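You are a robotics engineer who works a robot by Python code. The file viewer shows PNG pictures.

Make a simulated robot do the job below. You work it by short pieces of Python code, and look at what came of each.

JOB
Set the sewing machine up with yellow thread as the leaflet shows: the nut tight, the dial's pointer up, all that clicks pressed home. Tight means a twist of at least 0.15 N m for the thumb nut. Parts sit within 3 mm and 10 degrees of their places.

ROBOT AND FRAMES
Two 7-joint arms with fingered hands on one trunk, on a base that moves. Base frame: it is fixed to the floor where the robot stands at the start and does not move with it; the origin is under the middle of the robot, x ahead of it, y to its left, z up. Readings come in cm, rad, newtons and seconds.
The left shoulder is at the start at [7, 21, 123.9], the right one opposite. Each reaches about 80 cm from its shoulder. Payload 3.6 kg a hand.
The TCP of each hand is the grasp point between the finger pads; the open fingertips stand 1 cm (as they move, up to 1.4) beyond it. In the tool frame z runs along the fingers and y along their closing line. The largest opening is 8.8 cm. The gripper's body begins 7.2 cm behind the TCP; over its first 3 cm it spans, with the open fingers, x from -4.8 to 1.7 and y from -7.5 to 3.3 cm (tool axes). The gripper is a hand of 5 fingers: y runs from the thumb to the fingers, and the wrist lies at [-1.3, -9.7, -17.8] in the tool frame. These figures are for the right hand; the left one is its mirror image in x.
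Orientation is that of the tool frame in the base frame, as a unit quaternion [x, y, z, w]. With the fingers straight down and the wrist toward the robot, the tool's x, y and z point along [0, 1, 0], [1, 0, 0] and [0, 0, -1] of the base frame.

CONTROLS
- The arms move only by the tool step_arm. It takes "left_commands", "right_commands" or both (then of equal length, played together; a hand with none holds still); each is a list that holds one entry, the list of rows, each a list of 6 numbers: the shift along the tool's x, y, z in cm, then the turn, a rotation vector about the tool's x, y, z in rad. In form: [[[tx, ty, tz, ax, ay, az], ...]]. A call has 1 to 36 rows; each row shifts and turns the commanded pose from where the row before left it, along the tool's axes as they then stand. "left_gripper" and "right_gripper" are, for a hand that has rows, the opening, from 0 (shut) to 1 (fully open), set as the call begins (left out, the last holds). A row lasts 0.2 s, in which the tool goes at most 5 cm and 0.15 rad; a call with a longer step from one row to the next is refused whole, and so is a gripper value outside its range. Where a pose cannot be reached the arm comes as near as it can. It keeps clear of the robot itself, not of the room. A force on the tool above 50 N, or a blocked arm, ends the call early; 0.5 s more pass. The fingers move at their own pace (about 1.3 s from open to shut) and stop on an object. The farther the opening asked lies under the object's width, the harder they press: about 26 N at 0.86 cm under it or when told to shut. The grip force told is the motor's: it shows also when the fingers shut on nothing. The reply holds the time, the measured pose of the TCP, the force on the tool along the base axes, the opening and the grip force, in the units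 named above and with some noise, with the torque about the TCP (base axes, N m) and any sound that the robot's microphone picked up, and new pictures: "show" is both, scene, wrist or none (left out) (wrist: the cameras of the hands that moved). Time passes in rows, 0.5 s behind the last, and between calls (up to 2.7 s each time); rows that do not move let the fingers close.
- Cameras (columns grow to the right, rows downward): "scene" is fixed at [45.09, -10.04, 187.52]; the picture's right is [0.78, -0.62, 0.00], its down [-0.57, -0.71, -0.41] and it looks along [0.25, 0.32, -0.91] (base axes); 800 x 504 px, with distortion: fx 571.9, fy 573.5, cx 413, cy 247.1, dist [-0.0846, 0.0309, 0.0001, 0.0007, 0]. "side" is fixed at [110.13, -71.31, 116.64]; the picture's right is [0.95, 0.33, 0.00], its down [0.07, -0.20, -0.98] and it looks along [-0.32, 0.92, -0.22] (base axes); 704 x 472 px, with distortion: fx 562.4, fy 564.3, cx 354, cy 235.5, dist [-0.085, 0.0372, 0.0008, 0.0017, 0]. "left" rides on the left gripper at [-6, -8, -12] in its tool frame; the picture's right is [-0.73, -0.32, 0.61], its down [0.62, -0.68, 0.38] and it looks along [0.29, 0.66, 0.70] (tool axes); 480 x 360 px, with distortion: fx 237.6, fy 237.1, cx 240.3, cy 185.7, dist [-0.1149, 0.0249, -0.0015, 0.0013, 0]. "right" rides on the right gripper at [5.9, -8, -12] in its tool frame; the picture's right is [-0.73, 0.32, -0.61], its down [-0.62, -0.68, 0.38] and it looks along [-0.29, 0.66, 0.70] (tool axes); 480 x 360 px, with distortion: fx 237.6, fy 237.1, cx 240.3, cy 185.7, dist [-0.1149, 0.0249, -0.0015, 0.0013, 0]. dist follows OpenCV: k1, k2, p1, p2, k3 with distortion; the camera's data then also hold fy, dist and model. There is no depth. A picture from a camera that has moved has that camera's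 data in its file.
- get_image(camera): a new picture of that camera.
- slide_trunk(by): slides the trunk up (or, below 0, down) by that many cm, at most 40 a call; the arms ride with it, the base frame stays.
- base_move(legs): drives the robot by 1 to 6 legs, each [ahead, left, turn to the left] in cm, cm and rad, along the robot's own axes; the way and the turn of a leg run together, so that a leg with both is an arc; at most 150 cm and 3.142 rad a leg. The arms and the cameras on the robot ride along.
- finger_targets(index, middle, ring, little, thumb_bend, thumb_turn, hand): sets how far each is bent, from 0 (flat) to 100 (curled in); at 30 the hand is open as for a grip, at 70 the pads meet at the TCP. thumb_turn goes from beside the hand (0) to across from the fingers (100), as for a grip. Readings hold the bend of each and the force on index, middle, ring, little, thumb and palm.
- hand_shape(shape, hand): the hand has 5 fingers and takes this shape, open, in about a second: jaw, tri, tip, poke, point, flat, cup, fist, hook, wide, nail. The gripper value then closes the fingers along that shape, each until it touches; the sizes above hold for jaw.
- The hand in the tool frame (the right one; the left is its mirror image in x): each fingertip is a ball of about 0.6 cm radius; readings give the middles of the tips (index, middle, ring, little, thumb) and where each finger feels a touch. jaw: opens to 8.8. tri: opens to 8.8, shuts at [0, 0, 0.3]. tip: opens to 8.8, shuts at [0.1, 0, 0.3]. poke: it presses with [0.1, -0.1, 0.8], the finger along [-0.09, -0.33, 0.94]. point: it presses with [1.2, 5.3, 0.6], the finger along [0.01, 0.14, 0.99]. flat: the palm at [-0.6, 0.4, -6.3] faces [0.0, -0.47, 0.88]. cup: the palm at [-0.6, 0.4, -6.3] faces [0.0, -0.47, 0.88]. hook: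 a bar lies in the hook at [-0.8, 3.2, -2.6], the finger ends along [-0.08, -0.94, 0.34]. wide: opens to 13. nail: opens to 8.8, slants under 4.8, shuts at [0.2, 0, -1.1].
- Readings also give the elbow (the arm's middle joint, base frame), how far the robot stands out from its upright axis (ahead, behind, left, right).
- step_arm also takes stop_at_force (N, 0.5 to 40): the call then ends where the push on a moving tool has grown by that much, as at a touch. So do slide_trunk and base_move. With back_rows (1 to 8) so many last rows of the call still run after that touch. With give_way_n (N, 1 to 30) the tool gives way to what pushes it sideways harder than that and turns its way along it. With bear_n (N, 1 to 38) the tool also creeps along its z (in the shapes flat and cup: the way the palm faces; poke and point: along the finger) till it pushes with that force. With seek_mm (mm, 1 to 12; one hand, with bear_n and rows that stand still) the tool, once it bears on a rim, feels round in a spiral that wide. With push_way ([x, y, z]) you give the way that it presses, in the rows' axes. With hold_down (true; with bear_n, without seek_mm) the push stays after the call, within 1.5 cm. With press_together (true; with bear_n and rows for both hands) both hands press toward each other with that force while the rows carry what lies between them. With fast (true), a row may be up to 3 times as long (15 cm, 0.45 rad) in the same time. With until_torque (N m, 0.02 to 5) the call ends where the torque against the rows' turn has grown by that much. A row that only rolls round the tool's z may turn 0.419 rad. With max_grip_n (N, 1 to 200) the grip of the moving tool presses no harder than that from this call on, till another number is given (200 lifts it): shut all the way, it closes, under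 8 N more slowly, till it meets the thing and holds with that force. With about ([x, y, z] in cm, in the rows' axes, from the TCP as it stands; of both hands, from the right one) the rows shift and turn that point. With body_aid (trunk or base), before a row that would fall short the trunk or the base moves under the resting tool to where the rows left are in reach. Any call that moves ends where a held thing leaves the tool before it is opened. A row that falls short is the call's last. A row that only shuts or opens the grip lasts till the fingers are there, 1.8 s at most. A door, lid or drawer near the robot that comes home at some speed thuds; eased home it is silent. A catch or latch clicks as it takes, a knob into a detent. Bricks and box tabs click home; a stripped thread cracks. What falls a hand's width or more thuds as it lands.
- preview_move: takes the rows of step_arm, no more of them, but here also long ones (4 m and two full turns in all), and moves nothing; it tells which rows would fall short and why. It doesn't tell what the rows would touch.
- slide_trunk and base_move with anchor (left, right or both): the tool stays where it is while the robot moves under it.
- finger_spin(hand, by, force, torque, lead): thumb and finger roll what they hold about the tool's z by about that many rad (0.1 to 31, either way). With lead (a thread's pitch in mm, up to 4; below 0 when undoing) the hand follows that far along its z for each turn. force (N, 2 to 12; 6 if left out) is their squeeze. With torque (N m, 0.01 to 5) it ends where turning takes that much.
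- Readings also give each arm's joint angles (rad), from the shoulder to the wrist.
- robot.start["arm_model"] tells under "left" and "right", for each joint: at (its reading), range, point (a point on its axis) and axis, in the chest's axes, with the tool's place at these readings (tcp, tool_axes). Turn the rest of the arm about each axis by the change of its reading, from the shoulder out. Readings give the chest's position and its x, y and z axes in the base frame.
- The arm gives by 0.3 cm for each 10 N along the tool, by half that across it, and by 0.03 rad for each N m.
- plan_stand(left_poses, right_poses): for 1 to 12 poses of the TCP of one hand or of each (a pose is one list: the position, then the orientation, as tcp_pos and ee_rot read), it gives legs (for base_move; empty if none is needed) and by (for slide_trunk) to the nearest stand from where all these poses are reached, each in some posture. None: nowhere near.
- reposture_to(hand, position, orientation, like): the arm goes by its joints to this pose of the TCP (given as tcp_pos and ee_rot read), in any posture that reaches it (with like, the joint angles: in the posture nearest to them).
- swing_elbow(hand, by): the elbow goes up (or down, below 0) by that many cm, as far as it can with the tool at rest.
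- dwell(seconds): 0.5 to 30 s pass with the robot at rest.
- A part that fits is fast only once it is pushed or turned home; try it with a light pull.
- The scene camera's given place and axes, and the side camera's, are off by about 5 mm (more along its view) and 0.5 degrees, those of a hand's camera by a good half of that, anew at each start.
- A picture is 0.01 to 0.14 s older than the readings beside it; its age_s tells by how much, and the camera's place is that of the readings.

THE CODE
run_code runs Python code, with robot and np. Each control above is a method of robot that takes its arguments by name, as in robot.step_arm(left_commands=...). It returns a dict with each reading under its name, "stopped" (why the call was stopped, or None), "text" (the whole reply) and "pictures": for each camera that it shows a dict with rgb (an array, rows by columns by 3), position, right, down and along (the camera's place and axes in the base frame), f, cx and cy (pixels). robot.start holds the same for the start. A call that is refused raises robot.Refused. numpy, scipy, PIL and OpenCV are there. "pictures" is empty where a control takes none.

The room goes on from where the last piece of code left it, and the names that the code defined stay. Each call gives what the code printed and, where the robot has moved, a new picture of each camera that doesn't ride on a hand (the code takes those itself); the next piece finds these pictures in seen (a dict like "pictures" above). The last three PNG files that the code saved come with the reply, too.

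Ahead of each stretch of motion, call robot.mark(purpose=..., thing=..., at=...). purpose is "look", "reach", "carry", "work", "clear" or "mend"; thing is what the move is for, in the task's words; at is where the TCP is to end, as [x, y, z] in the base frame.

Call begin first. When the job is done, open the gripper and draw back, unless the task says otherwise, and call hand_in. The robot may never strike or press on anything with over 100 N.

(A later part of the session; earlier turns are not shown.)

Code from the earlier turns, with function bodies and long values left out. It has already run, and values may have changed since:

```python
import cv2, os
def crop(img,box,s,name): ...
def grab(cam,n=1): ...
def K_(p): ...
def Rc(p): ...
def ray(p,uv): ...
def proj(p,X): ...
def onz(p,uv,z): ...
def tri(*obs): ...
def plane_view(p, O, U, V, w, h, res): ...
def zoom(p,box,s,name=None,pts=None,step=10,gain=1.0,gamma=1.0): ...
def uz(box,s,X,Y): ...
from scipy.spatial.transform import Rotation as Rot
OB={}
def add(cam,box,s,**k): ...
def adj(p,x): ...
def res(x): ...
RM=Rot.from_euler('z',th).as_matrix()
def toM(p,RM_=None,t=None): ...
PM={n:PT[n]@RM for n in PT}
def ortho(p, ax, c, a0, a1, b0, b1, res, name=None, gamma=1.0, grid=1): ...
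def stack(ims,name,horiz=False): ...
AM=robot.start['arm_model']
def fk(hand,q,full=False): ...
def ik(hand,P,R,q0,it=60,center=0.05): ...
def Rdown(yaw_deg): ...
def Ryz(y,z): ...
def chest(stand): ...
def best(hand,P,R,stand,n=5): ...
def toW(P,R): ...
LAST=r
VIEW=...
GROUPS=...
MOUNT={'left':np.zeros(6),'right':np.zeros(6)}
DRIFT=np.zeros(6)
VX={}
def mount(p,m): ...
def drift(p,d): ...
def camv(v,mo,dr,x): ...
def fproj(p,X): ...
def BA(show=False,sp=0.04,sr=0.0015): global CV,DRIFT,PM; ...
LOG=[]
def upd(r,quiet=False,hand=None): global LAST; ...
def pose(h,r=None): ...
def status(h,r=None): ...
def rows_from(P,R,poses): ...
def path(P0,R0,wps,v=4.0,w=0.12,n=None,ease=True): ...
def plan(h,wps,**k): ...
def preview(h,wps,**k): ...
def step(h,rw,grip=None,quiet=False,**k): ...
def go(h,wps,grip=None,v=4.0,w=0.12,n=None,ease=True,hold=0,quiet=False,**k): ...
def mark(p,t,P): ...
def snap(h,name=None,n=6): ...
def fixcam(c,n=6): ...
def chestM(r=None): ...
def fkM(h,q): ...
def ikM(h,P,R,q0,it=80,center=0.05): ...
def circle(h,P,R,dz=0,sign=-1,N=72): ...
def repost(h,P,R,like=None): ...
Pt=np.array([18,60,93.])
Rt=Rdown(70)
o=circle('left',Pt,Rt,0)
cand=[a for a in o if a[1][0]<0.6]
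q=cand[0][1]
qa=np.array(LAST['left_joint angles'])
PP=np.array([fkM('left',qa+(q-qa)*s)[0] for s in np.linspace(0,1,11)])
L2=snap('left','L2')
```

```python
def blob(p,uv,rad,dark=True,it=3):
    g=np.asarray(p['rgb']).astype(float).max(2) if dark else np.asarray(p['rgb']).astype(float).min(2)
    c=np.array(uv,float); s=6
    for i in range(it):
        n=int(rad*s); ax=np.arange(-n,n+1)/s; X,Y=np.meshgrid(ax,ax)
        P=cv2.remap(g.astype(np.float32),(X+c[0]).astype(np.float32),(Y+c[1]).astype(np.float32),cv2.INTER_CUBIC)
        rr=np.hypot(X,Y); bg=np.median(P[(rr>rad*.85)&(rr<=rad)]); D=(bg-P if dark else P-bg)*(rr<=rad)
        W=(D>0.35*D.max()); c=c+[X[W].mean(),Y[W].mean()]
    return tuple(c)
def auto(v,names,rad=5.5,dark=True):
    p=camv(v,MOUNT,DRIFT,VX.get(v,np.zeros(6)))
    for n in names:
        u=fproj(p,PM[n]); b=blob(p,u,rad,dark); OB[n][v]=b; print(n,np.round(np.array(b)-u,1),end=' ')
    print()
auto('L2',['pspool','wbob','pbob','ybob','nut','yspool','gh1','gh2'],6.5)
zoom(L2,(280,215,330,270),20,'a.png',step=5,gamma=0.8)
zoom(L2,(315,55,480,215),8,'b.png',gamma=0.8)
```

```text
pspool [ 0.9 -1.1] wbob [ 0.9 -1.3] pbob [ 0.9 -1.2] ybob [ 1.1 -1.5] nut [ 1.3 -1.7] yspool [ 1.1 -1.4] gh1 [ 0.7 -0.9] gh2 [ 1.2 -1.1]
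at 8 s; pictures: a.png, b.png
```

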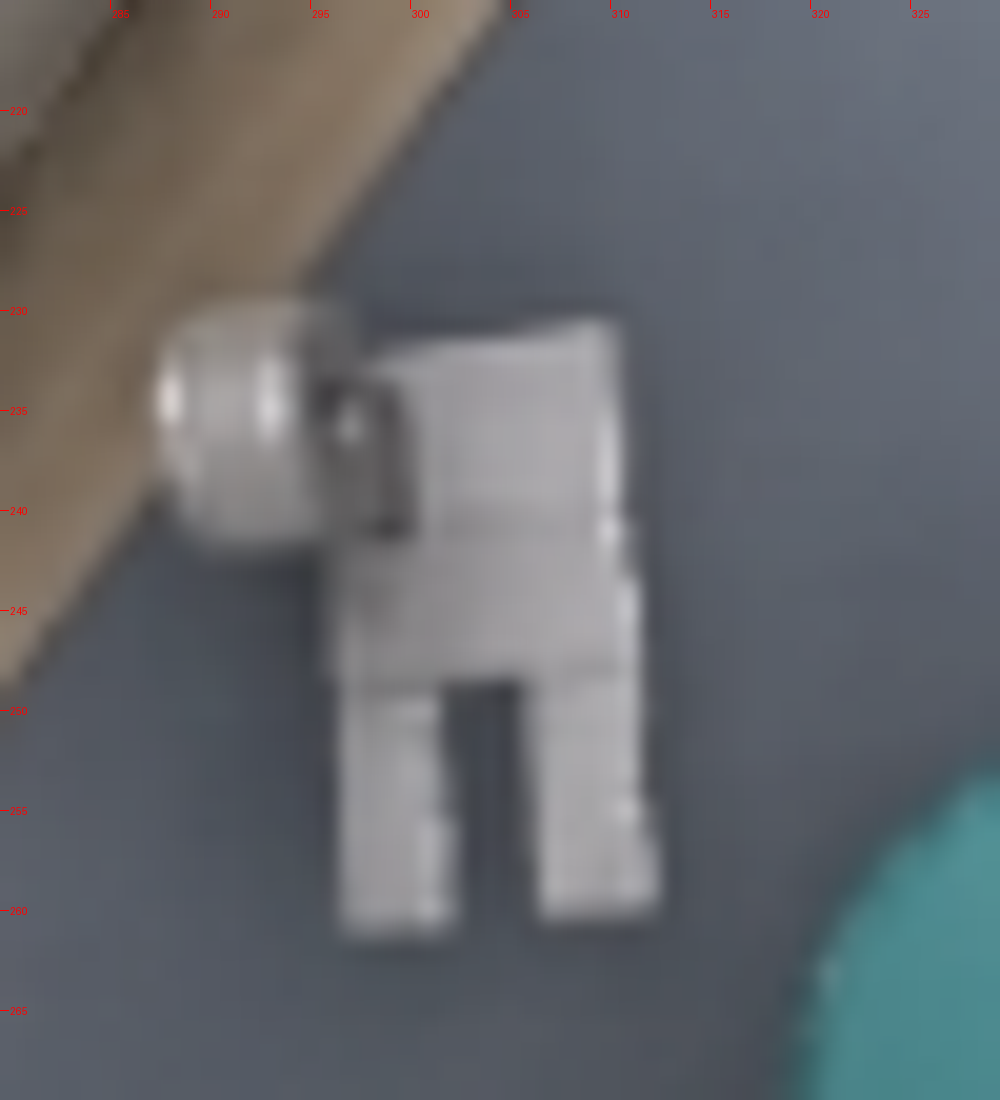

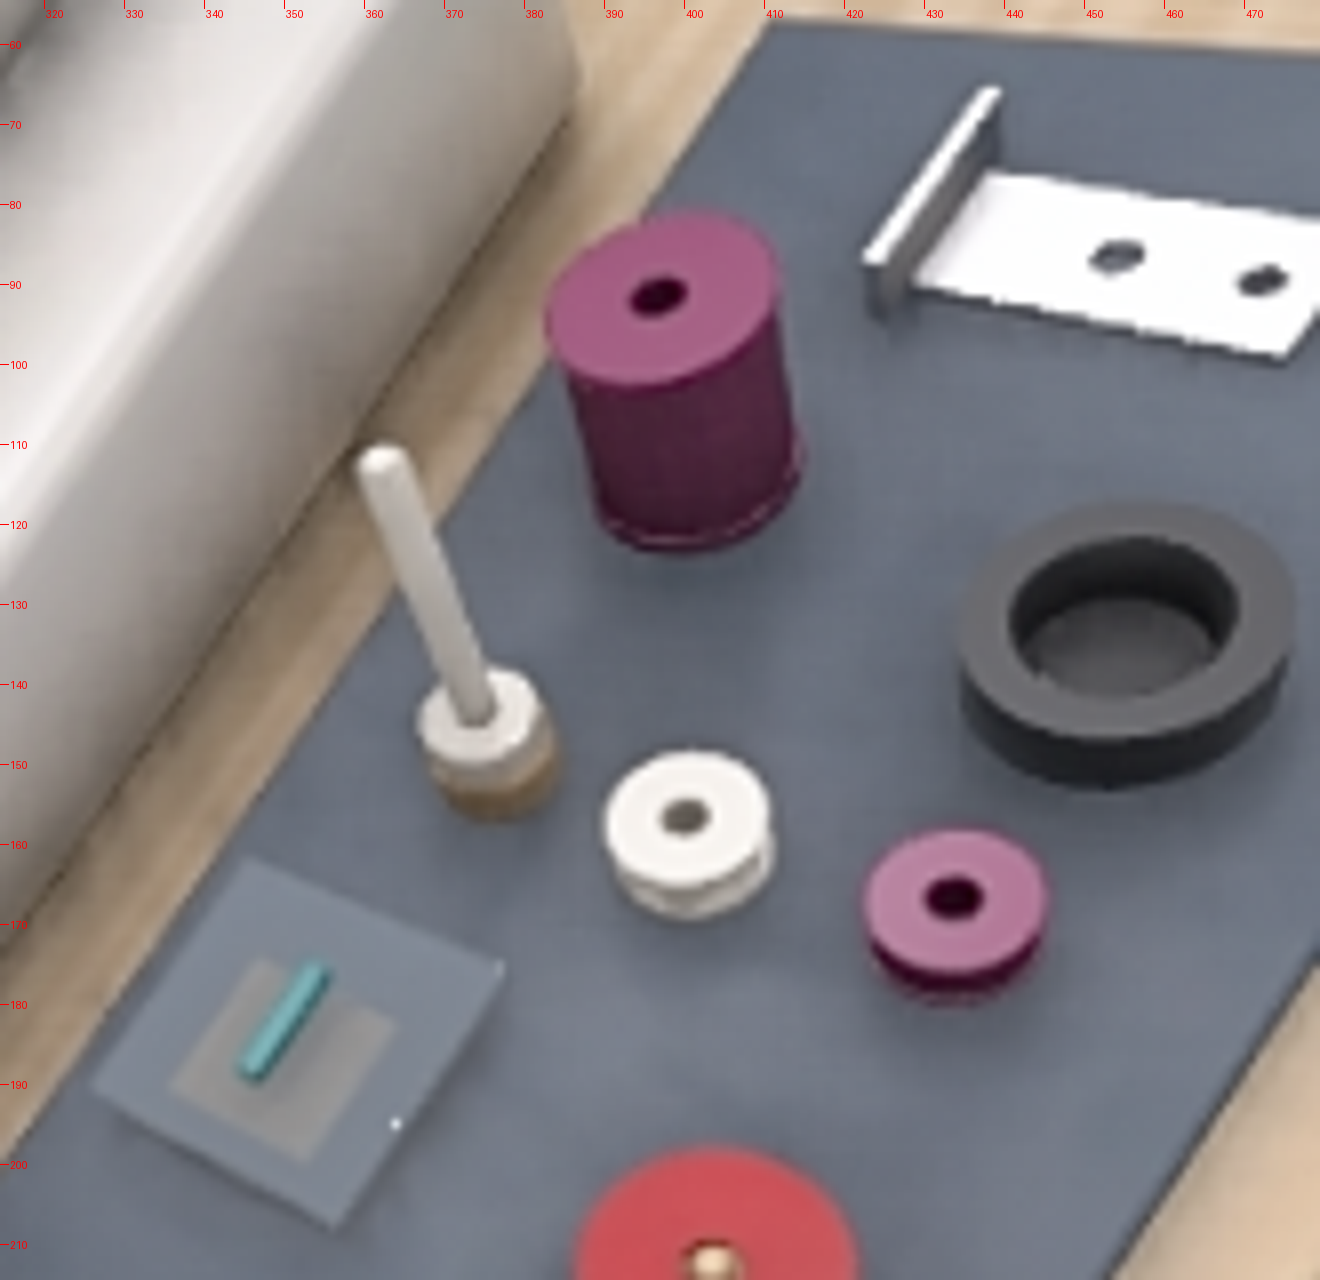

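```python
add('L2',(315,55),8,cBR=(246,856),cFR=(505,967),cFL=(336,1228),cBL=(90,1085),fenceR=(992,91),fenceL=(874,256),gFL=(1285,358),pintop=(381,460),rib=(283,1018),case=(1124,618),matBR=(765,20))
add('R1',(0,240),7,cBL=(417,283),cBR=(570,375),cFR=(450,537),cFL=(285,446),fenceL=(901,718),fenceR=(1004,773))
add('R',(0,30),8,cBL=(93,803),cBR=(303,808),cFL=(103,962),cFR=(320,958),fenceL=(816,916),fenceR=(940,922),gFL=(848,1095),gFR=(931,1095))
add('S',(340,250),12,cBL=(84,198),cBR=(338,210),cFL=(62,443),cFR=(318,457),gFL=(1032,737),gFR=(1174,746))
add('D',(218,265),10,fenceL=(1074,640),fenceR=(1147,703))
add('L2',(280,215),20,toeA=(340,938),toeB=(658,917),heelB=(615,318),notch=(482,682),ring=(262,425))
add('R1',(0,155),10,toeA=(15,1060),toeB=(12,1182),heelB=(284,1148),notch=(130,1110),ring=(222,1037))
add('L1',(365,120),8,toeA=(733,697),toeB=(833,711),heelB=(843,566),notch=(785,645),ring=(762,575))
add('S',(245,250),13,ring=(886,186),heelB=(1005,272),toeB=(824,408),toeA=(750,320))
add('D',(218,265),10,ring=(727,260))
add('L2',(0,0),3,lpin=(768,494),felt=(1212,638))
GROUPS+=[['cBL','cBR','cFL','cFR'],['fenceL','fenceR'],['gFL','gFR','gh1','gh2'],['toeA','toeB']]
BA(True)
for n in PM: print(n,PM[n],end='; ')
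def circ(c,r,n=40,ax='z'):
    a=np.linspace(0,2*np.pi,n,endpoint=False); o=np.c_[r*np.cos(a),r*np.sin(a),0*a]
    if ax=='v': o=o[:,[0,2,1]]
    if ax=='u': o=o[:,[2,0,1]]
    return np.array(c)+o
stack([ortho(CV['L2'],'z',PM['case'][2],33.5,39.5,54,60,100,grid=.5,gamma=.7),ortho(CV['R1'],'z',82.77,10.5,16.5,70.2,76.2,100,grid=.5)],'a.png',True)
```

```text
cost 51.2 mountL [-0.16  0.22  0.26 -0.13  0.04 -0.03] mountR [ 0.17  0.2  -0.01  0.01  0.24 -0.38] drift [-0.36 -0.29  0.02 -0.01 -0.    0.45]
S [ 0.43 -0.52  0.26 -0.2  -0.28  0.03] rms 0.15 []
D [-0.39 -0.11  0.17  0.    0.05  0.2 ] rms 0.13 []
L [-0.    0.01 -0.01 -0.01  0.03  0.02] rms 0.16 []
R [ 0.   -0.    0.02  0.02 -0.02 -0.01] rms 0.14 []
L1 [ 0.01  0.01  0.    0.05 -0.03 -0.03] rms 0.16 []
R1 [ 0.   -0.   -0.02 -0.02 -0.06  0.03] rms 0.13 []
L2 [-0.01 -0.   -0.   -0.03  0.03  0.02] rms 0.20 []
matBL [ 6.25 66.35 76.34]; matFL [ 6.37 52.89 76.33]; cap [11.51 63.24 77.84]; yspool [ 8.51 57.58 80.7 ]; nut [12.7  56.26 78.3 ]; ybob [22.46 55.09 77.7 ]; dial [18.09 58.2  78.15]; ptr_in [18.04 58.04 78.22]; ptr_out [18.35 56.27 78.39]; matBR [47.13 66.71 76.33]; matFR [47.25 53.28 76.33]; felt [26.78 56.57 77.83]; pintop [32.41 63.26 84.49]; wbob [32.25 60.09 77.69]; pspool [38.13 63.3  80.7 ]; pbob [32.48 56.64 77.7 ]; case [36.69 56.67 77.96]; gh1 [42.99 59.56 76.83]; gh2 [42.92 57.77 76.84]; rib [27.09 63.23 78.02]; tri [40.35 74.37 95.26]; disc [40.35 74.35 91.89]; H [13.59 78.94 82.7 ]; npFL [ 9.91 75.71 82.7 ]; npFR [17.34 75.78 82.7 ]; npBR [17.29 81.71 82.71]; wFL [11.38 70.82 82.7 ]; wFR [15.99 70.82 82.7 ]; wBL [11.35 75.37 82.7 ]; wBR [15.94 75.42 82.7 ]; lpin [22.63 72.98 82.78]; sock [ 31.05  81.91 104.03]; lTL [ 50.98  91.97 102.39]; lBL [51.23 76.85 76.45]; lBR [93.25 77.38 76.45]; cBR [29.27 65.44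 77.5 ]; cFR [29.31 61.03 77.5 ]; cFL [24.9  60.96 77.5 ]; cBL [24.88 65.4  77.5 ]; fenceR [44.79 62.07 77.87]; fenceL [41.49 62.18 77.88]; gFL [41.74 56.97 76.84]; gFR [44.09 56.92 76.83]; toeA [15.59 63.38 76.64]; toeB [16.94 61.89 76.64]; heelB [19.66 64.36 76.74]; notch [17.38 63.66 76.63]; ring [17.87 65.14 78.05];
at 8 s; pictures: a.png
```

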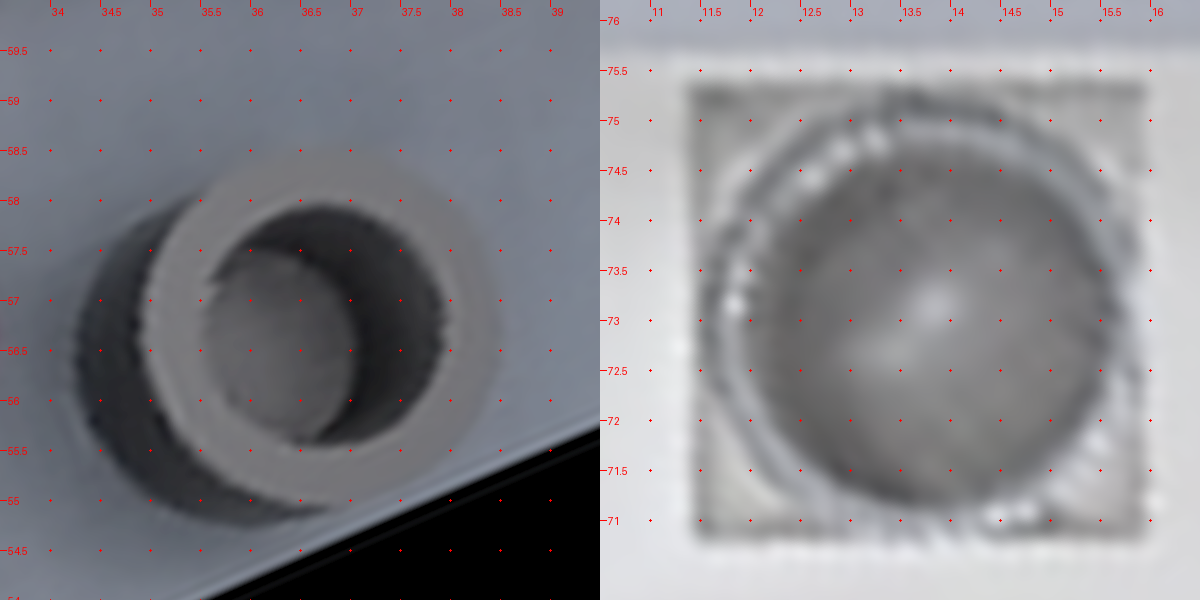

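```python
def tips(h,r=None):
    r=r or LAST; P,R=pose(h,r); return P+np.array(r[h+'_fingertips'])@R.T
wps=[((31,56.8,87),Rdown(64)),((36.7,56.72,80.6),Rdown(62))]
preview('left',wps,v=3.5)
go('left',wps,grip=0.55,v=3.5); print(LAST['left_fingertips'])
L3=snap('left','L3')
zoom(L3,(0,0,480,360),3,'a.png',pts=fproj(L3,np.r_[np.array(list(PM.values())),tips('left'),circ((36.72,56.74,77.93),1.8)]),step=20,gamma=.8)
```

```text
9 rows: every row is in reach
left fingertips at the last pose, as now bent (base frame): [[70.0, 19.3, 80.4], [69.6, 20.6, 80.4], [63.9, 20.0, 85.2], [63.4, 20.9, 85.8], [60.5, 16.5, 80.5]]
left P [36.78 56.79 80.59] y [0.466, 0.885, 0.005] z [-0.001, 0.006, -1.0] F [0.23 0.34 0.8 ] M [-0.01 -0.01 -0.01] w 4.81 grip 0.1 ff [0.1, 0.1, 0.0, 0.0, 0.1, 0.0] q [0.41, 0.32, -1.37, 1.66, -0.07, -1.03, 0.99]
  t=11.1 stopped: None ["left joints allow a turn about the tool's z of: [1.047, -0.873]"]
[[-0.73, 3.0, 0.32], [0.72, 3.01, 0.3], [2.08, -0.62, -4.58], [3.0, -0.71, -5.17], [0.08, -3.11, 0.13]]
at 11 s; pictures: scene, side, a.png
```

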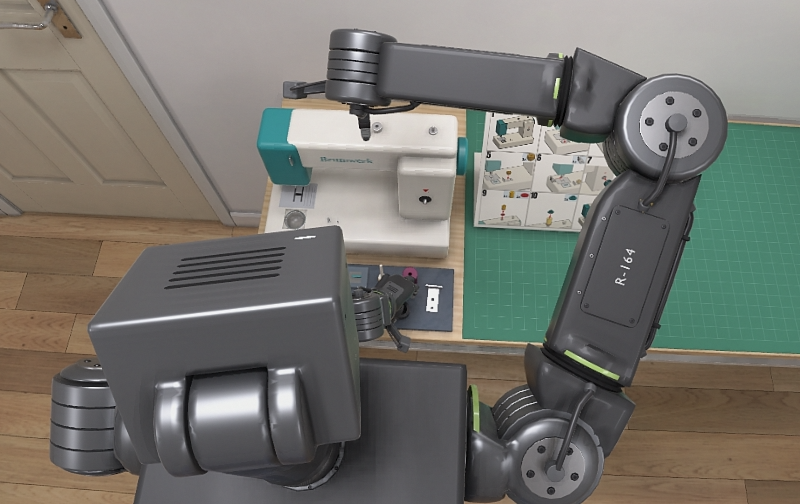

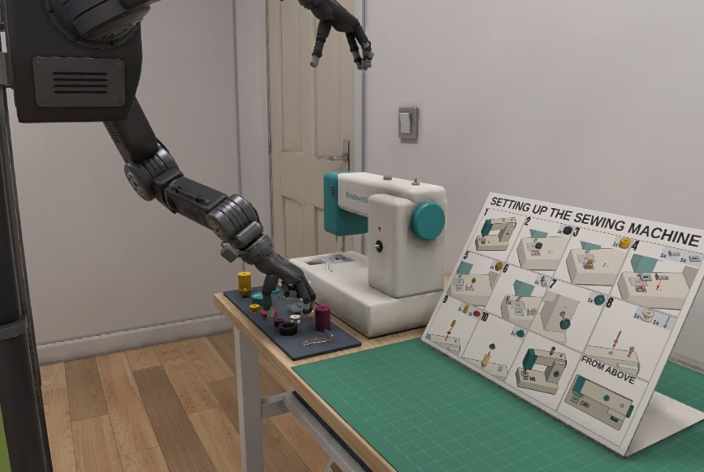

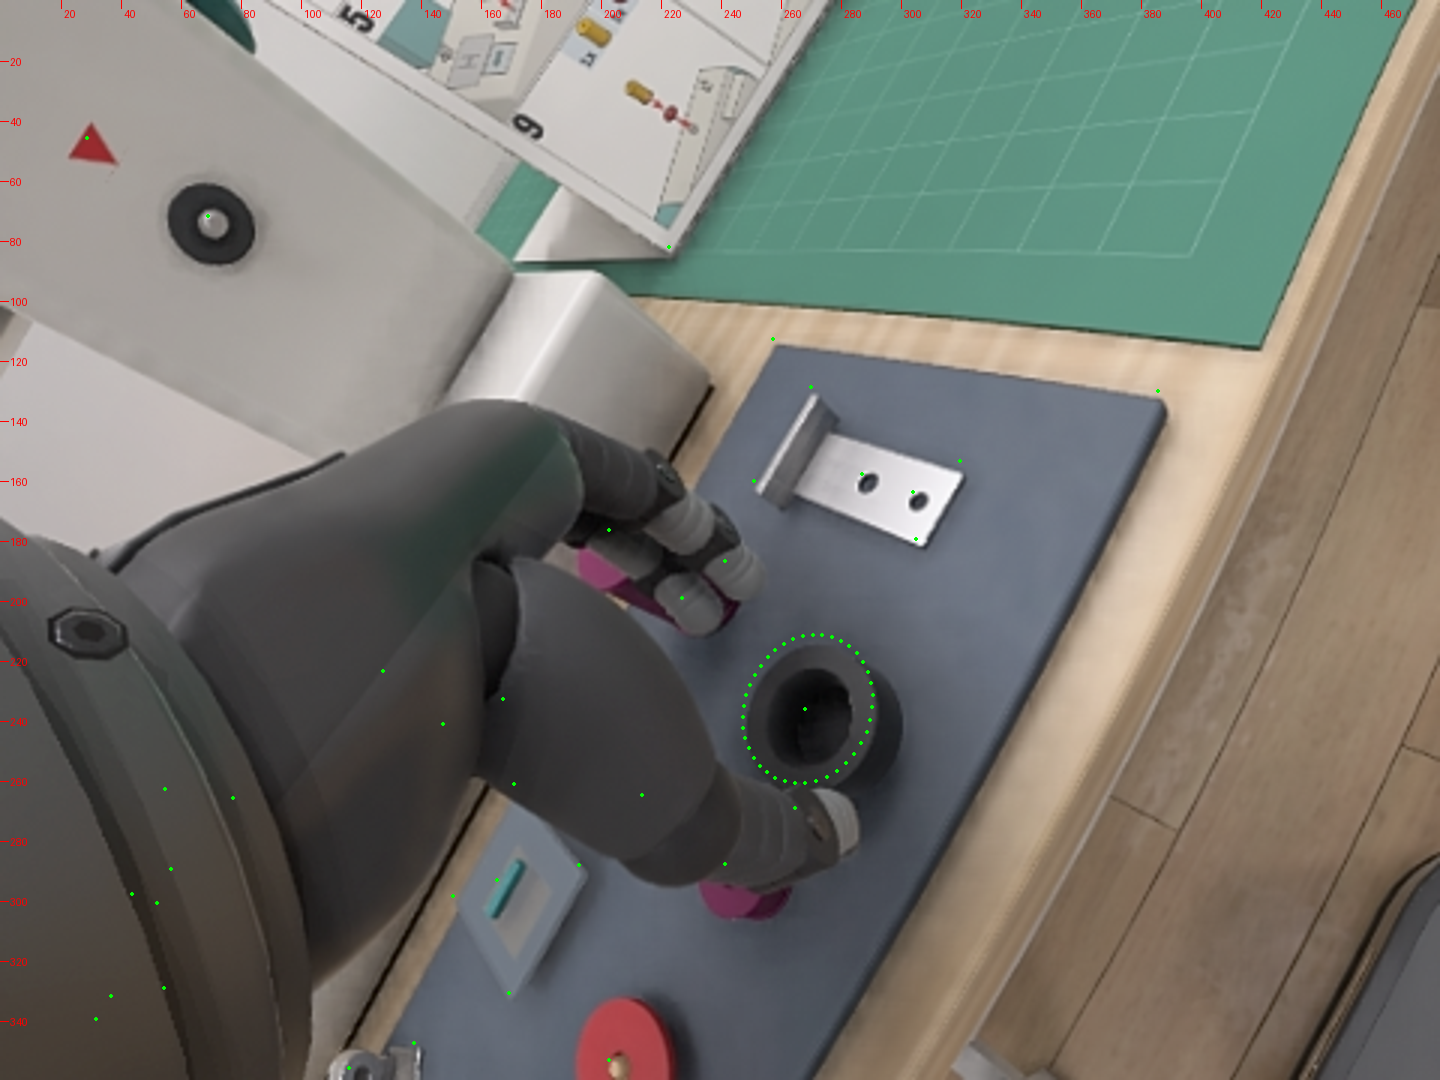

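```python
L3raw=VIEW['L3'][0]
T=tips('left')
def sph(p,c,r,n=24):
    d=np.array(c)-p['position']; d/=np.linalg.norm(d); a=np.cross(d,[0,0,1.]); a/=np.linalg.norm(a); b=np.cross(d,a); t=np.linspace(0,2*np.pi,n,endpoint=False)
    return np.array(c)+r*(np.cos(t)[:,None]*a+np.sin(t)[:,None]*b)
zoom(L3raw,(205,160,310,295),10,'a.png',pts=fproj(L3raw,np.r_[sph(L3raw,T[0],.6),sph(L3raw,T[1],.6),sph(L3raw,T[4],.6)]),gamma=.7)
zoom(L3raw,(210,70,400,195),8,'b.png')
zoom(L3raw,(100,260,240,360),10,'c.png',gamma=.8)
P,R=pose('left'); print((L3raw['position']-P)@R, Rc(L3raw)@R)
```

```text
[ -5.95  -8.15 -11.8 ] [[-0.73 -0.32  0.61]
 [ 0.62 -0.68  0.38]
 [ 0.29  0.66  0.7 ]]
at 11 s; pictures: a.png, b.png, c.png
```

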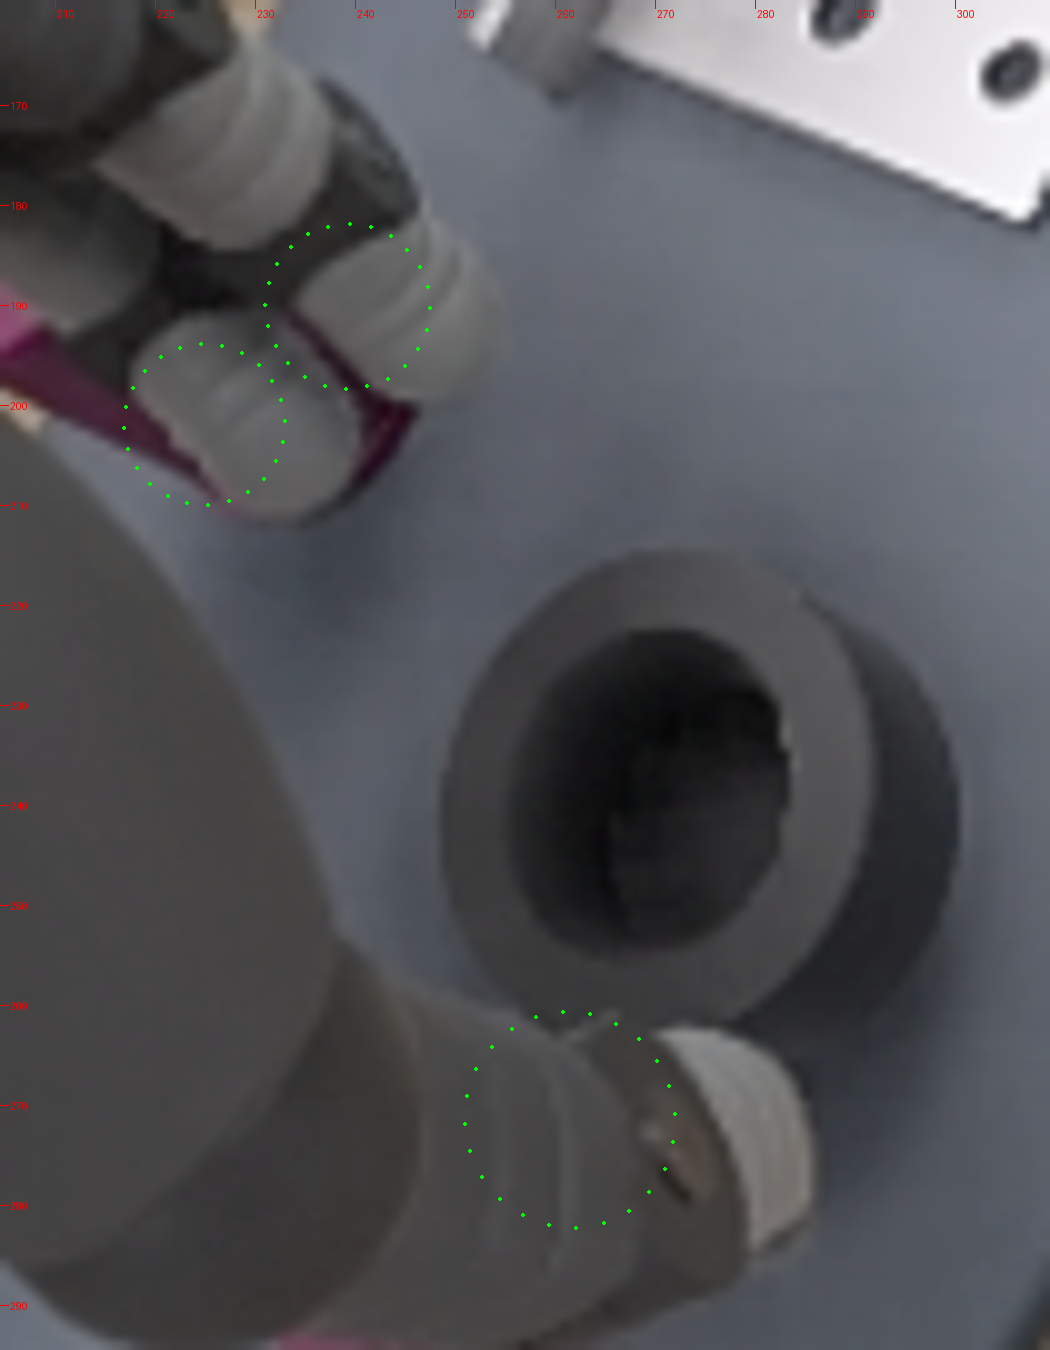

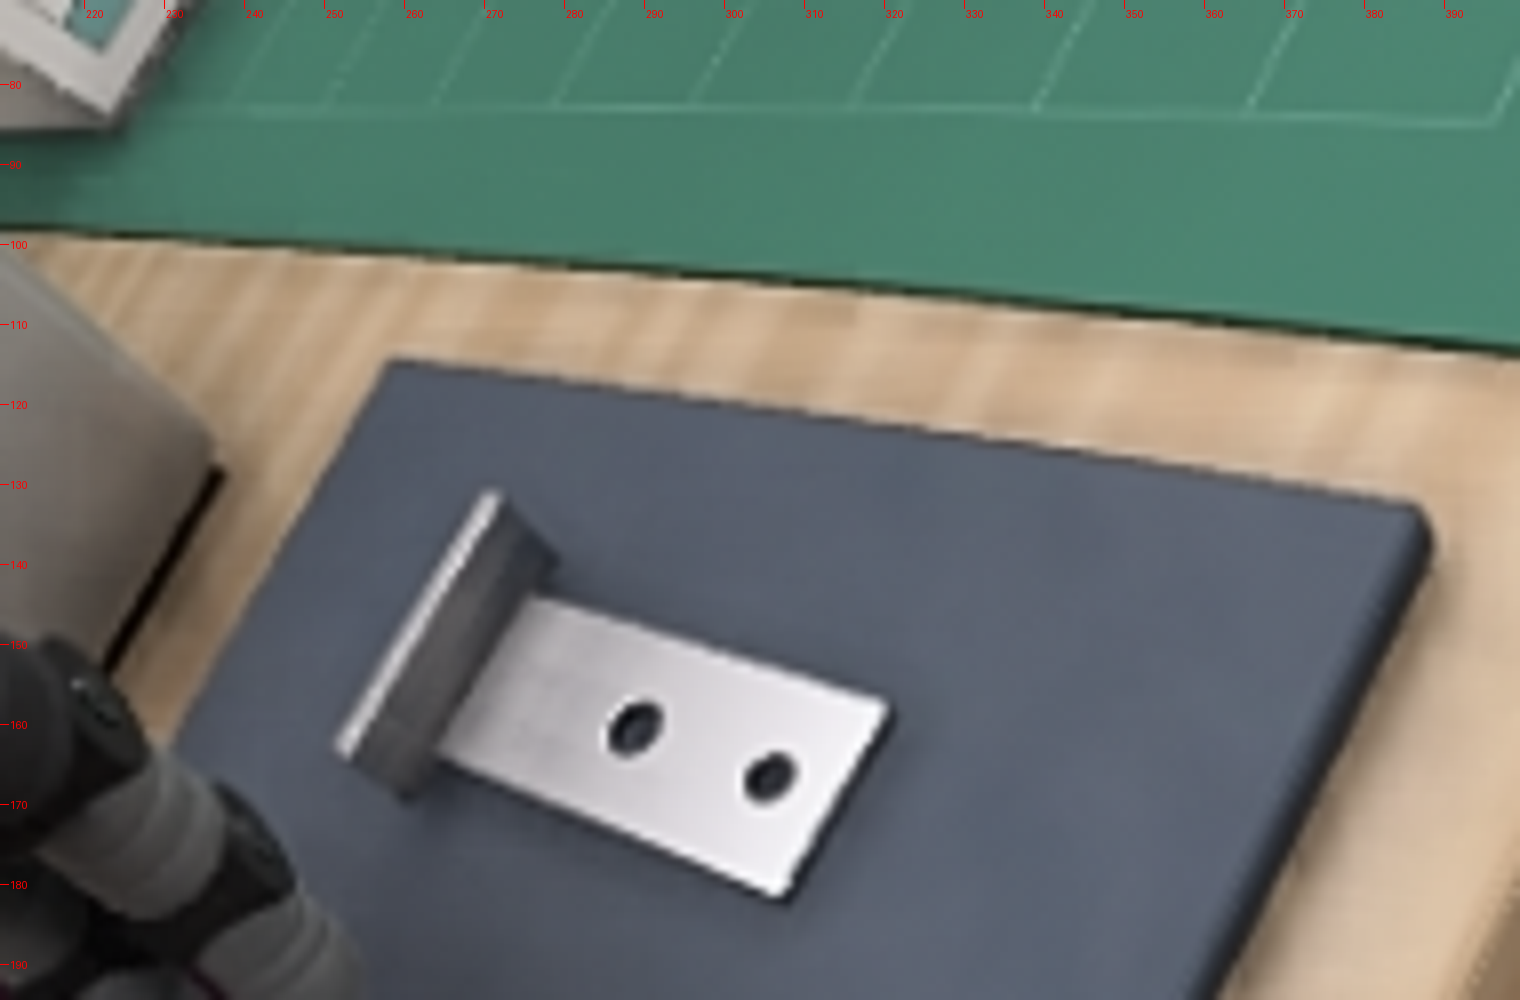

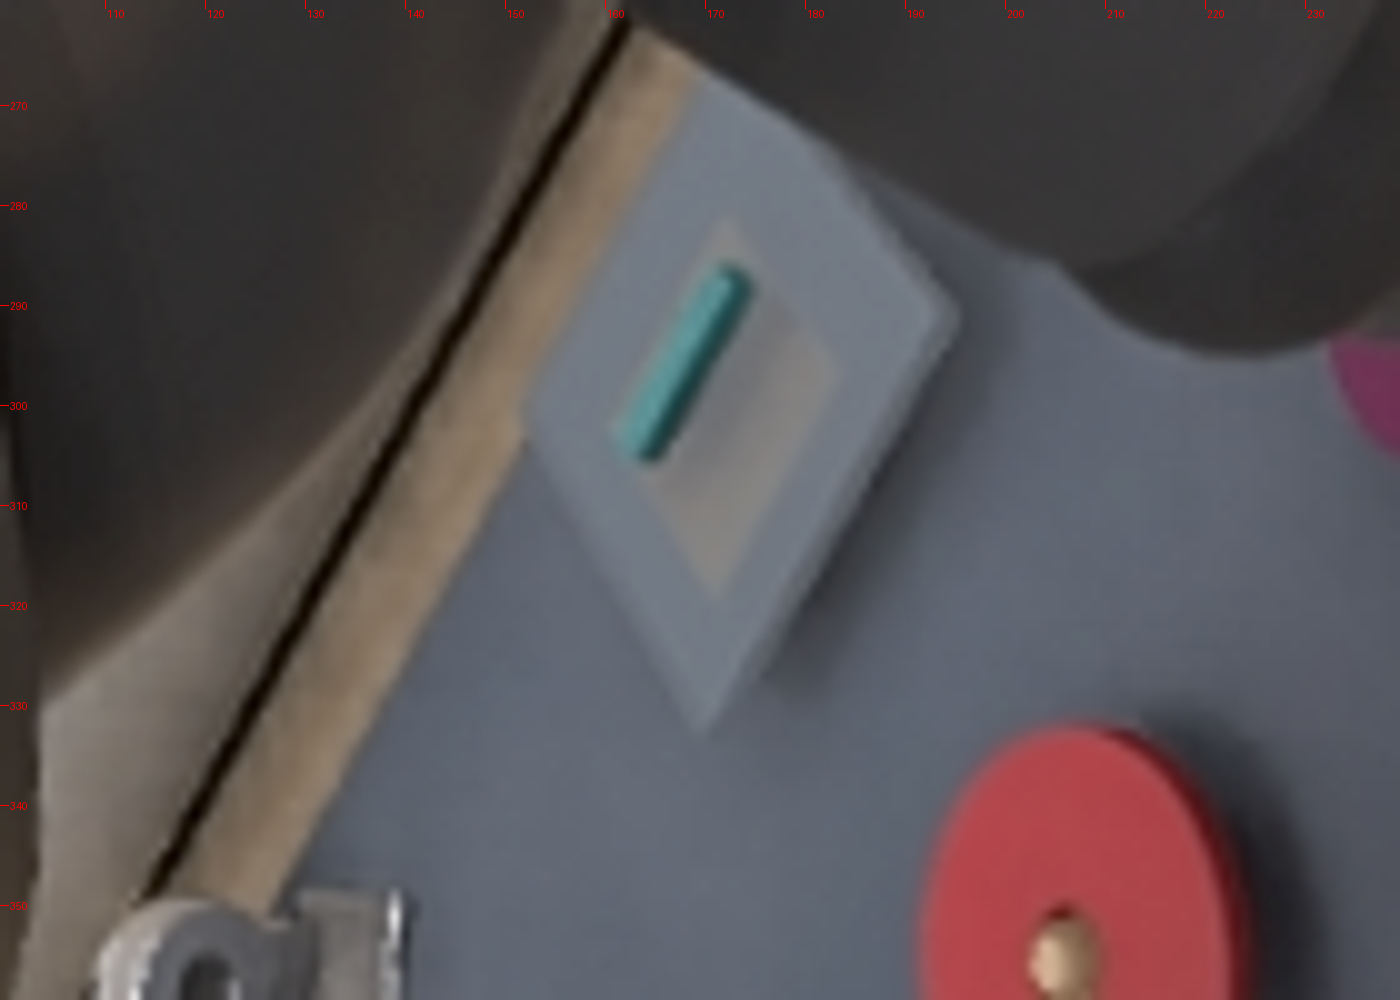

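```python
add('L3',(210,70),8,matBR=(388,357),matFR=(1420,503),fenceR=(494,493),fenceL=(342,749),gh1=(635,728),gh2=(770,777),gFR=(891,705),gFL=(783,900),lBL=(110,117))
add('L3',(100,260),10,cBL=(520,410),cFR=(942,307),cFL=(698,728),rib=(676,358),felt=(1058,958))
add('L3',(205,160),10,case=(651,793))
add('L3',(0,0),3,disc=(211,223),tri=(93,148))
BA(True)
for n in ['case','matBR','matFR','matBL','H','wFL','wBR','sock','disc','gh1','ybob']: print(n,PM[n],end='; ')
print()
def camoff(v,r,h):
    P,R=pose(h,r); p=VIEW[v][0]; return (p['position']-P)@R,Rot.from_matrix(Rc(p)@R).as_rotvec().round(4).tolist()
print(camoff('L',robot.start,'left'),camoff('L2',LOG[-2],'left'),camoff('L3',LOG[-1],'left'),camoff('R',robot.start,'right'),sep='\n')
for r_,v in ((LOG[-2],'L2'),(LOG[-1],'L3')):
    c,Rch=chestM(r_); p,R=fk('left',r_['left_joint angles']); P=c+Rch@p; R=Rch@R; print('fk',(VIEW[v][0]['position']-P)@R,Rot.from_matrix(Rc(VIEW[v][0])@R).as_rotvec().round(4).tolist())
```

```text
cost 64.0 mountL [-0.26  0.21  0.3  -0.13  0.    0.11] mountR [ 0.14  0.14  0.02 -0.02  0.19 -0.26] drift [-0.48 -0.41  0.01 -0.01  0.    0.44]
S [ 0.49 -0.5   0.3  -0.16 -0.22 -0.05] rms 0.17 []
D [-0.33 -0.17  0.09  0.02  0.07  0.11] rms 0.14 []
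L [-0.01  0.01 -0.01 -0.03  0.03  0.04] rms 0.17 []
R [ 0.   -0.    0.01  0.02 -0.   -0.01] rms 0.15 []
L1 [ 0.01  0.01  0.01  0.07 -0.02 -0.03] rms 0.16 []
R1 [ 0.   -0.   -0.01 -0.01 -0.05  0.02] rms 0.13 []
L2 [-0.04 -0.03 -0.04 -0.11  0.09  0.04] rms 0.22 []
L3 [ 0.03  0.02  0.04  0.06 -0.04 -0.04] rms 0.23 []
case [36.55 56.69 77.86]; matBR [47.01 66.73 76.24]; matFR [47.13 53.29 76.24]; matBL [ 6.08 66.44 76.25]; H [13.46 79.03 82.63]; wFL [11.24 70.9  82.63]; wBR [15.81 75.49 82.63]; sock [ 30.98  81.96 103.99]; disc [40.26 74.37 91.85]; gh1 [42.88 59.59 76.66]; ybob [22.31 55.13 77.61]; 
(array([ -6.1 ,  -7.96, -11.88]), [0.6886, 0.7978, 2.3745])
(array([ -6.08,  -7.89, -11.91]), [0.6841, 0.7975, 2.3754])
(array([ -5.95,  -8.15, -11.8 ]), [0.6831, 0.7962, 2.3746])
(array([  6.07,  -8.15, -12.  ]), [0.6887, -0.7963, -2.3765])
fk [ -5.98  -7.73 -11.74] [0.6806, 0.7954, 2.3776]
fk [ -5.76  -7.94 -11.75] [0.6827, 0.7945, 2.38]
at 11 s; pictures: none, as the robot has not moved
```

```python
BA(True,sp=0.12,sr=0.004)
print(PM['case'],PM['matBR'],PM['matFR'],PM['matBL'])
OFFS={'left':[camoff('L',robot.start,'left'),camoff('L2',LOG[-2],'left'),camoff('L3',LOG[-1],'left')],'right':[camoff('R',robot.start,'right')]}
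for v,h in (('L1','left'),('R1','right')): OFFS[h].append(camoff(v,LOG[0],h) if h=='right' else camoff(v,LOG[0],h))
# the right arm has stood still since the trunk rose: many noisy readings for one camera pose
pr=toM(grab('right',1))
for r_ in LOG[1:]:
    P,R=pose('right',r_); OFFS['right'].append(((pr['position']-P)@R,Rot.from_matrix(Rc(pr)@R).as_rotvec().round(4).tolist()))
for h in OFFS: print(h,np.array([o[0] for o in OFFS[h]]),np.array([o[1] for o in OFFS[h]]).std(0)*1000)
stack([ortho(CV[v],'z',PM['case'][2],33.5,39.5,54,60,100,grid=.5,gamma=.7) for v in ('L2','L3')],'a.png',True)
```

```text
cost 58.0 mountL [-0.2   0.17  0.27 -0.1   0.04  0.06] mountR [ 0.12  0.13 -0.   -0.02  0.16 -0.24] drift [-0.38 -0.4   0.01 -0.01 -0.    0.41]
S [ 0.43 -0.47  0.28 -0.19 -0.26 -0.  ] rms 0.17 []
D [-0.35 -0.11  0.09  0.03  0.07  0.17] rms 0.13 []
L [-0.03  0.08 -0.03 -0.05  0.07  0.08] rms 0.17 []
R [ 0.02 -0.03  0.06 -0.04 -0.06  0.04] rms 0.15 []
L1 [ 0.01 -0.   -0.01  0.05  0.02 -0.07] rms 0.16 []
R1 [ 0.02 -0.02 -0.05 -0.   -0.19  0.04] rms 0.12 []
L2 [-0.05 -0.02 -0.07 -0.11  0.08  0.05] rms 0.22 []
L3 [ 0.03  0.04  0.07  0.03 -0.04 -0.06] rms 0.23 []
[36.63 56.66 77.88] [47.09 66.69 76.26] [47.22 53.26 76.26] [ 6.18 66.39 76.27]
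left [[ -6.1   -7.96 -11.88]
 [ -6.08  -7.89 -11.91]
 [ -5.95  -8.15 -11.8 ]
 [ -5.78  -8.25 -11.78]] [2.15 0.61 1.41]
right [[  6.07  -8.15 -12.  ]
 [  6.23  -8.29 -12.23]
 [  5.85  -8.06 -11.94]
 [  5.97  -7.93 -11.99]
 [  6.1   -8.11 -11.93]] [1.94 1.7  0.91]
at 11 s; pictures: a.png
```

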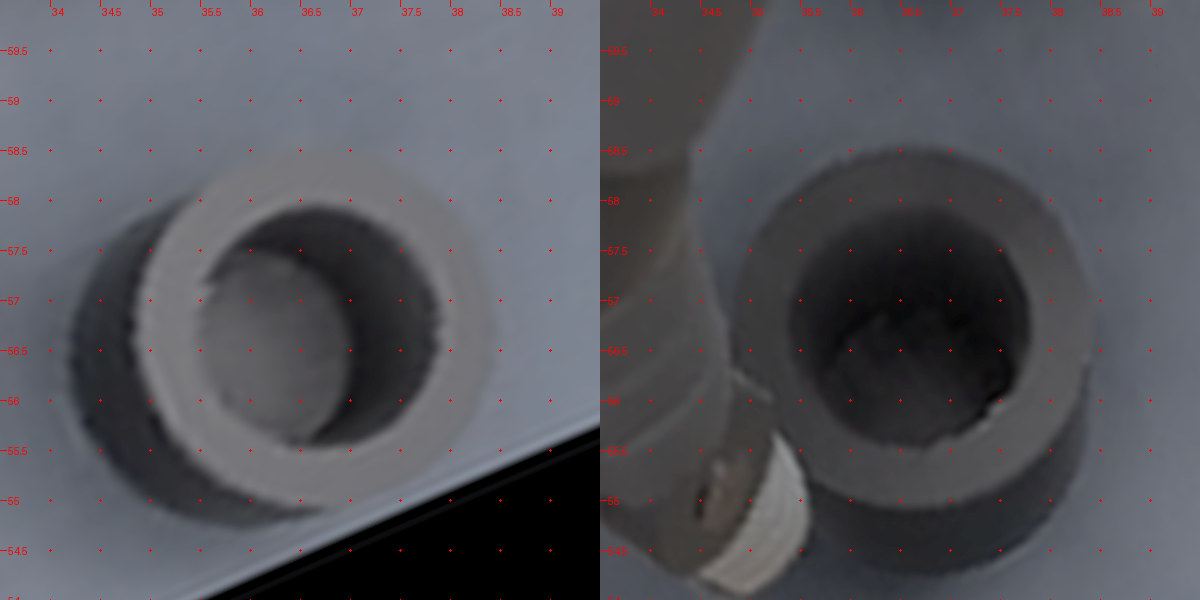

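```python
CUR={}
def mountnom(h):
    rv=np.array([o[1] for o in OFFS['left']]+[np.array(o[1])*[1,-1,-1] for o in OFFS['right']]).mean(0)
    if h=='right': rv=rv*[1,-1,-1]
    return np.array([-5.95 if h=='left' else 5.95,-8.0,-12.0]),Rot.from_rotvec(rv).as_matrix()
def campose(h,p):
    t,Rm=mountnom(h); R=Rc(p).T@Rm; return p['position']-R@t,R
def rpose(h,r=None):
    r=r or LAST
    return np.array(r[h+'_tcp_pos'])@RM, RM.T@Rot.from_quat(r[h+'_ee_rot']).as_matrix()
def pose(h,r=None):
    if r is not None and r is not LAST: return rpose(h,r)
    key=(h,len(LOG))
    if key not in CUR:
        p=toM(robot.get_image(camera=h)['pictures'][h]); P,R=rpose(h)
        OFFS[h].append(((p['position']-P)@R,Rot.from_matrix(Rc(p)@R).as_rotvec().tolist()))
        CUR[key]=campose(h,p)
    return CUR[key]
Z=[0.]*6
status('left')
go('left',[((36.62,56.72,77.72),Rdown(62))],v=1.5,stop_at_force=6)
step('left',[Z],grip=0,max_grip_n=8); print(LAST['left_fingertips']); print(LAST['text'])
L4=snap('left')
zoom(L4,(200,150,330,300),8,'a.png',gamma=.7)
```

```text
left P [36.72 56.64 80.37] y [0.468, 0.884, 0.003] z [-0.001, 0.004, -1.0] F [0.23 0.34 0.8 ] M [-0.01 -0.01 -0.01] w 4.81 grip 0.1 ff [0.1, 0.1, 0.0, 0.0, 0.1, 0.0] q [0.41, 0.32, -1.37, 1.66, -0.07, -1.03, 0.99]
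left P [36.61 56.82 77.7 ] y [0.469, 0.883, -0.005] z [-0.002, -0.005, -1.0] F [-0.44 -0.26 -0.2 ] M [ 0.04 -0.   -0.03] w 4.81 grip 0.0 ff [0.0, 0.0, 0.1, 0.0, 0.0, 0.0] q [0.39, 0.29, -1.37, 1.55, -0.09, -0.95, 1.0]
  t=12.6 stopped: None ["left joints allow a turn about the tool's z of: [0.873, -0.873]"]
left P [36.63 56.81 77.7 ] y [0.469, 0.883, -0.005] z [-0.001, -0.005, -1.0] F [-0.26  0.44 -0.4 ] M [-0.03  0.02  0.02] w 2.98 grip 6.0 ff [2.8, 3.1, 0.0, 0.0, 5.6, 0.0] q [0.39, 0.29, -1.37, 1.55, -0.09, -0.95, 1.0]
  t=14.5 stopped: None ["left joints allow a turn about the tool's z of: [0.873, -0.873]"]
[[-0.73, 1.96, 0.31], [0.74, 1.93, 0.33], [2.13, -0.49, -5.13], [3.03, -0.7, -5.68], [-0.04, -2.18, 0.2]]
clock: 14.5
left_tcp_pos: [65.18, 18.33, 77.95]
left_ee_rot: [0.57, 0.822, -0.002, 0.0]
left_wrist_force: [0.1, 0.5, -0.4]
left_mean force: [0.07, -0.2, 0.03]
left_moment: [-0.01, 0.03, 0.02]
left_width: 2.98
left_finger_force: 6.0
left_shape: tri
left_bend: [57.0, 57.0, 99.0, 100.0, 56.0, 100.0]
left_finger forces: [2.8, 3.1, 0.0, 0.0, 5.6, 0.0]
left_fingertips: [[-0.73, 1.96, 0.31], [0.74, 1.93, 0.33], [2.13, -0.49, -5.13], [3.03, -0.7, -5.68], [-0.04, -2.18, 0.2]]
left_touch: [[-0.5, 1.64, 0.36], [0.58, 1.67, 0.3], -, -, [-0.02, -1.8, 0.24]]
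left_joint angles: [0.394, 0.29, -1.374, 1.552, -0.091, -0.951, 1.004]
left_elbow: [29.65, 26.2, 104.22]
right_tcp_pos: [70.64, 31.39, 126.04]
right_ee_rot: [0.353, 0.936, -0.001, 0.0]
right_wrist_force: [0.2, -0.3, -0.1]
right_mean force: [0.01, 0.01, 0.16]
right_moment: [0.04, -0.01, -0.02]
right_width: 8.77
right_finger_force: 0.1
right_shape: jaw
right_bend: [30.0, 30.0, 30.0, 30.0, 30.0, 97.0]
right_finger forces: [0.1, 0.1, 0.0, 0.0, 0.1, 0.0]
right_fingertips: [[0.46, 4.91, 0.21], [-0.89, 4.94, 0.29], [-2.33, 4.94, -0.01], [-3.62, 4.85, -1.63], [0.0, -5.1, 0.13]]
right_joint angles: [2.049, 0.391, -1.719, 1.866, -1.784, 1.415, -1.639]
right_elbow: [81.6, -0.84, 145.19]
left joints allow a turn about the tool's z of: [0.873, -0.873]
trunk travel left (down, up): [-85.5, 8.5]
robot x, y, heading: [36.71, -5.69, 0.848]
stands out: [56.7, 26.7, 33.6, 36.0]
chest position: [37.2, -5.99, 131.89]
chest axes: [[0.6617, 0.7498, -0.0025], [-0.7498, 0.6617, 0.0001], [0.0017, 0.0018, 1.0]]
at 15 s; pictures: scene, side, a.png
```

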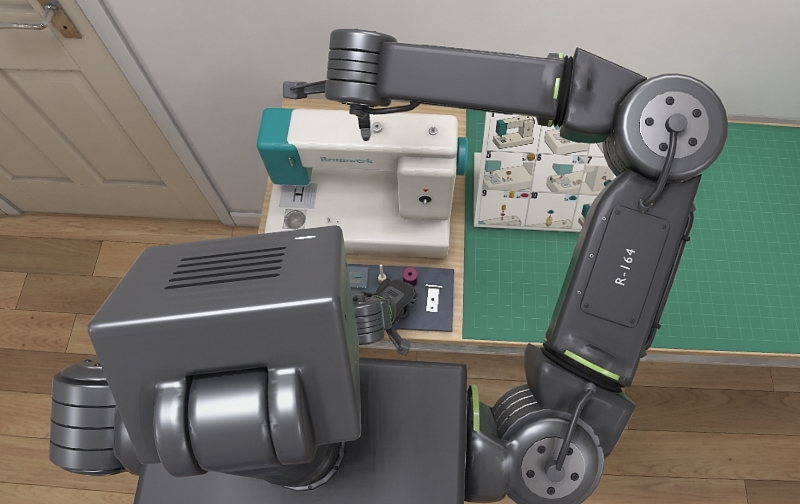

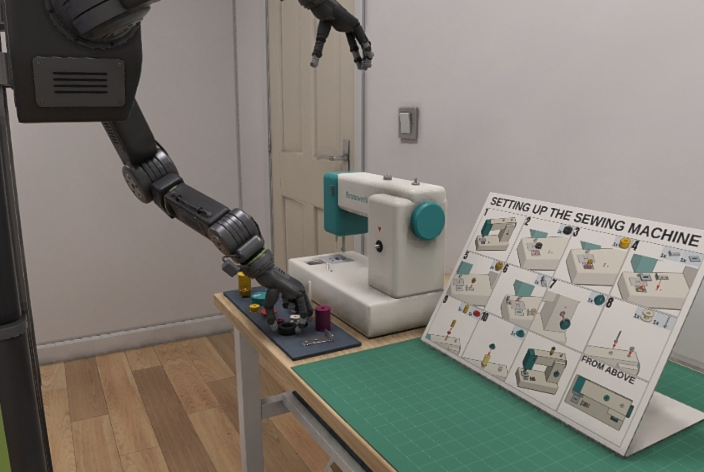

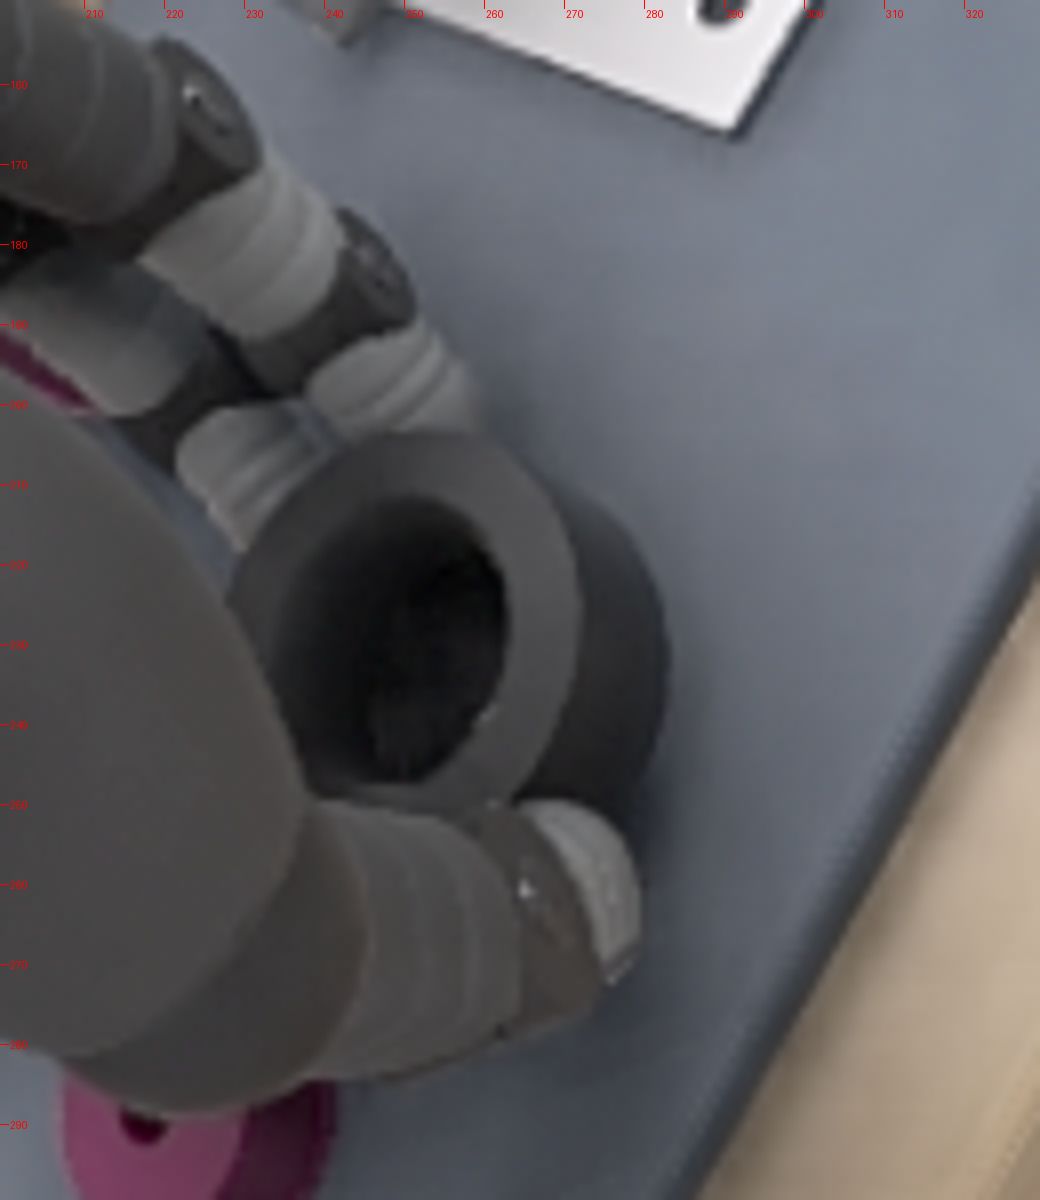

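```python
D4=fixcam('side',10); P,R=pose('left'); T=tips('left')
zoom(D4,(255,290,325,345),20,'a.png',pts=fproj(D4,np.r_[sph(D4,T[0],.6),sph(D4,T[4],.6),circ((36.62,56.72,76.27),1.8)]),gamma=.6,step=5)
L4=snap('left')
pts=np.r_[circ(P+R@[0.03,-0.03,-0.17],1.8),circ(P+R@[0.03,-0.03,1.43],1.8),sph(L4,T[4],.6),sph(L4,T[0],.6)]
zoom(L4,(215,180,295,290),12,'b.png',gamma=.7,pts=fproj(L4,pts))
```

```text
at 15 s; pictures: a.png, b.png
```

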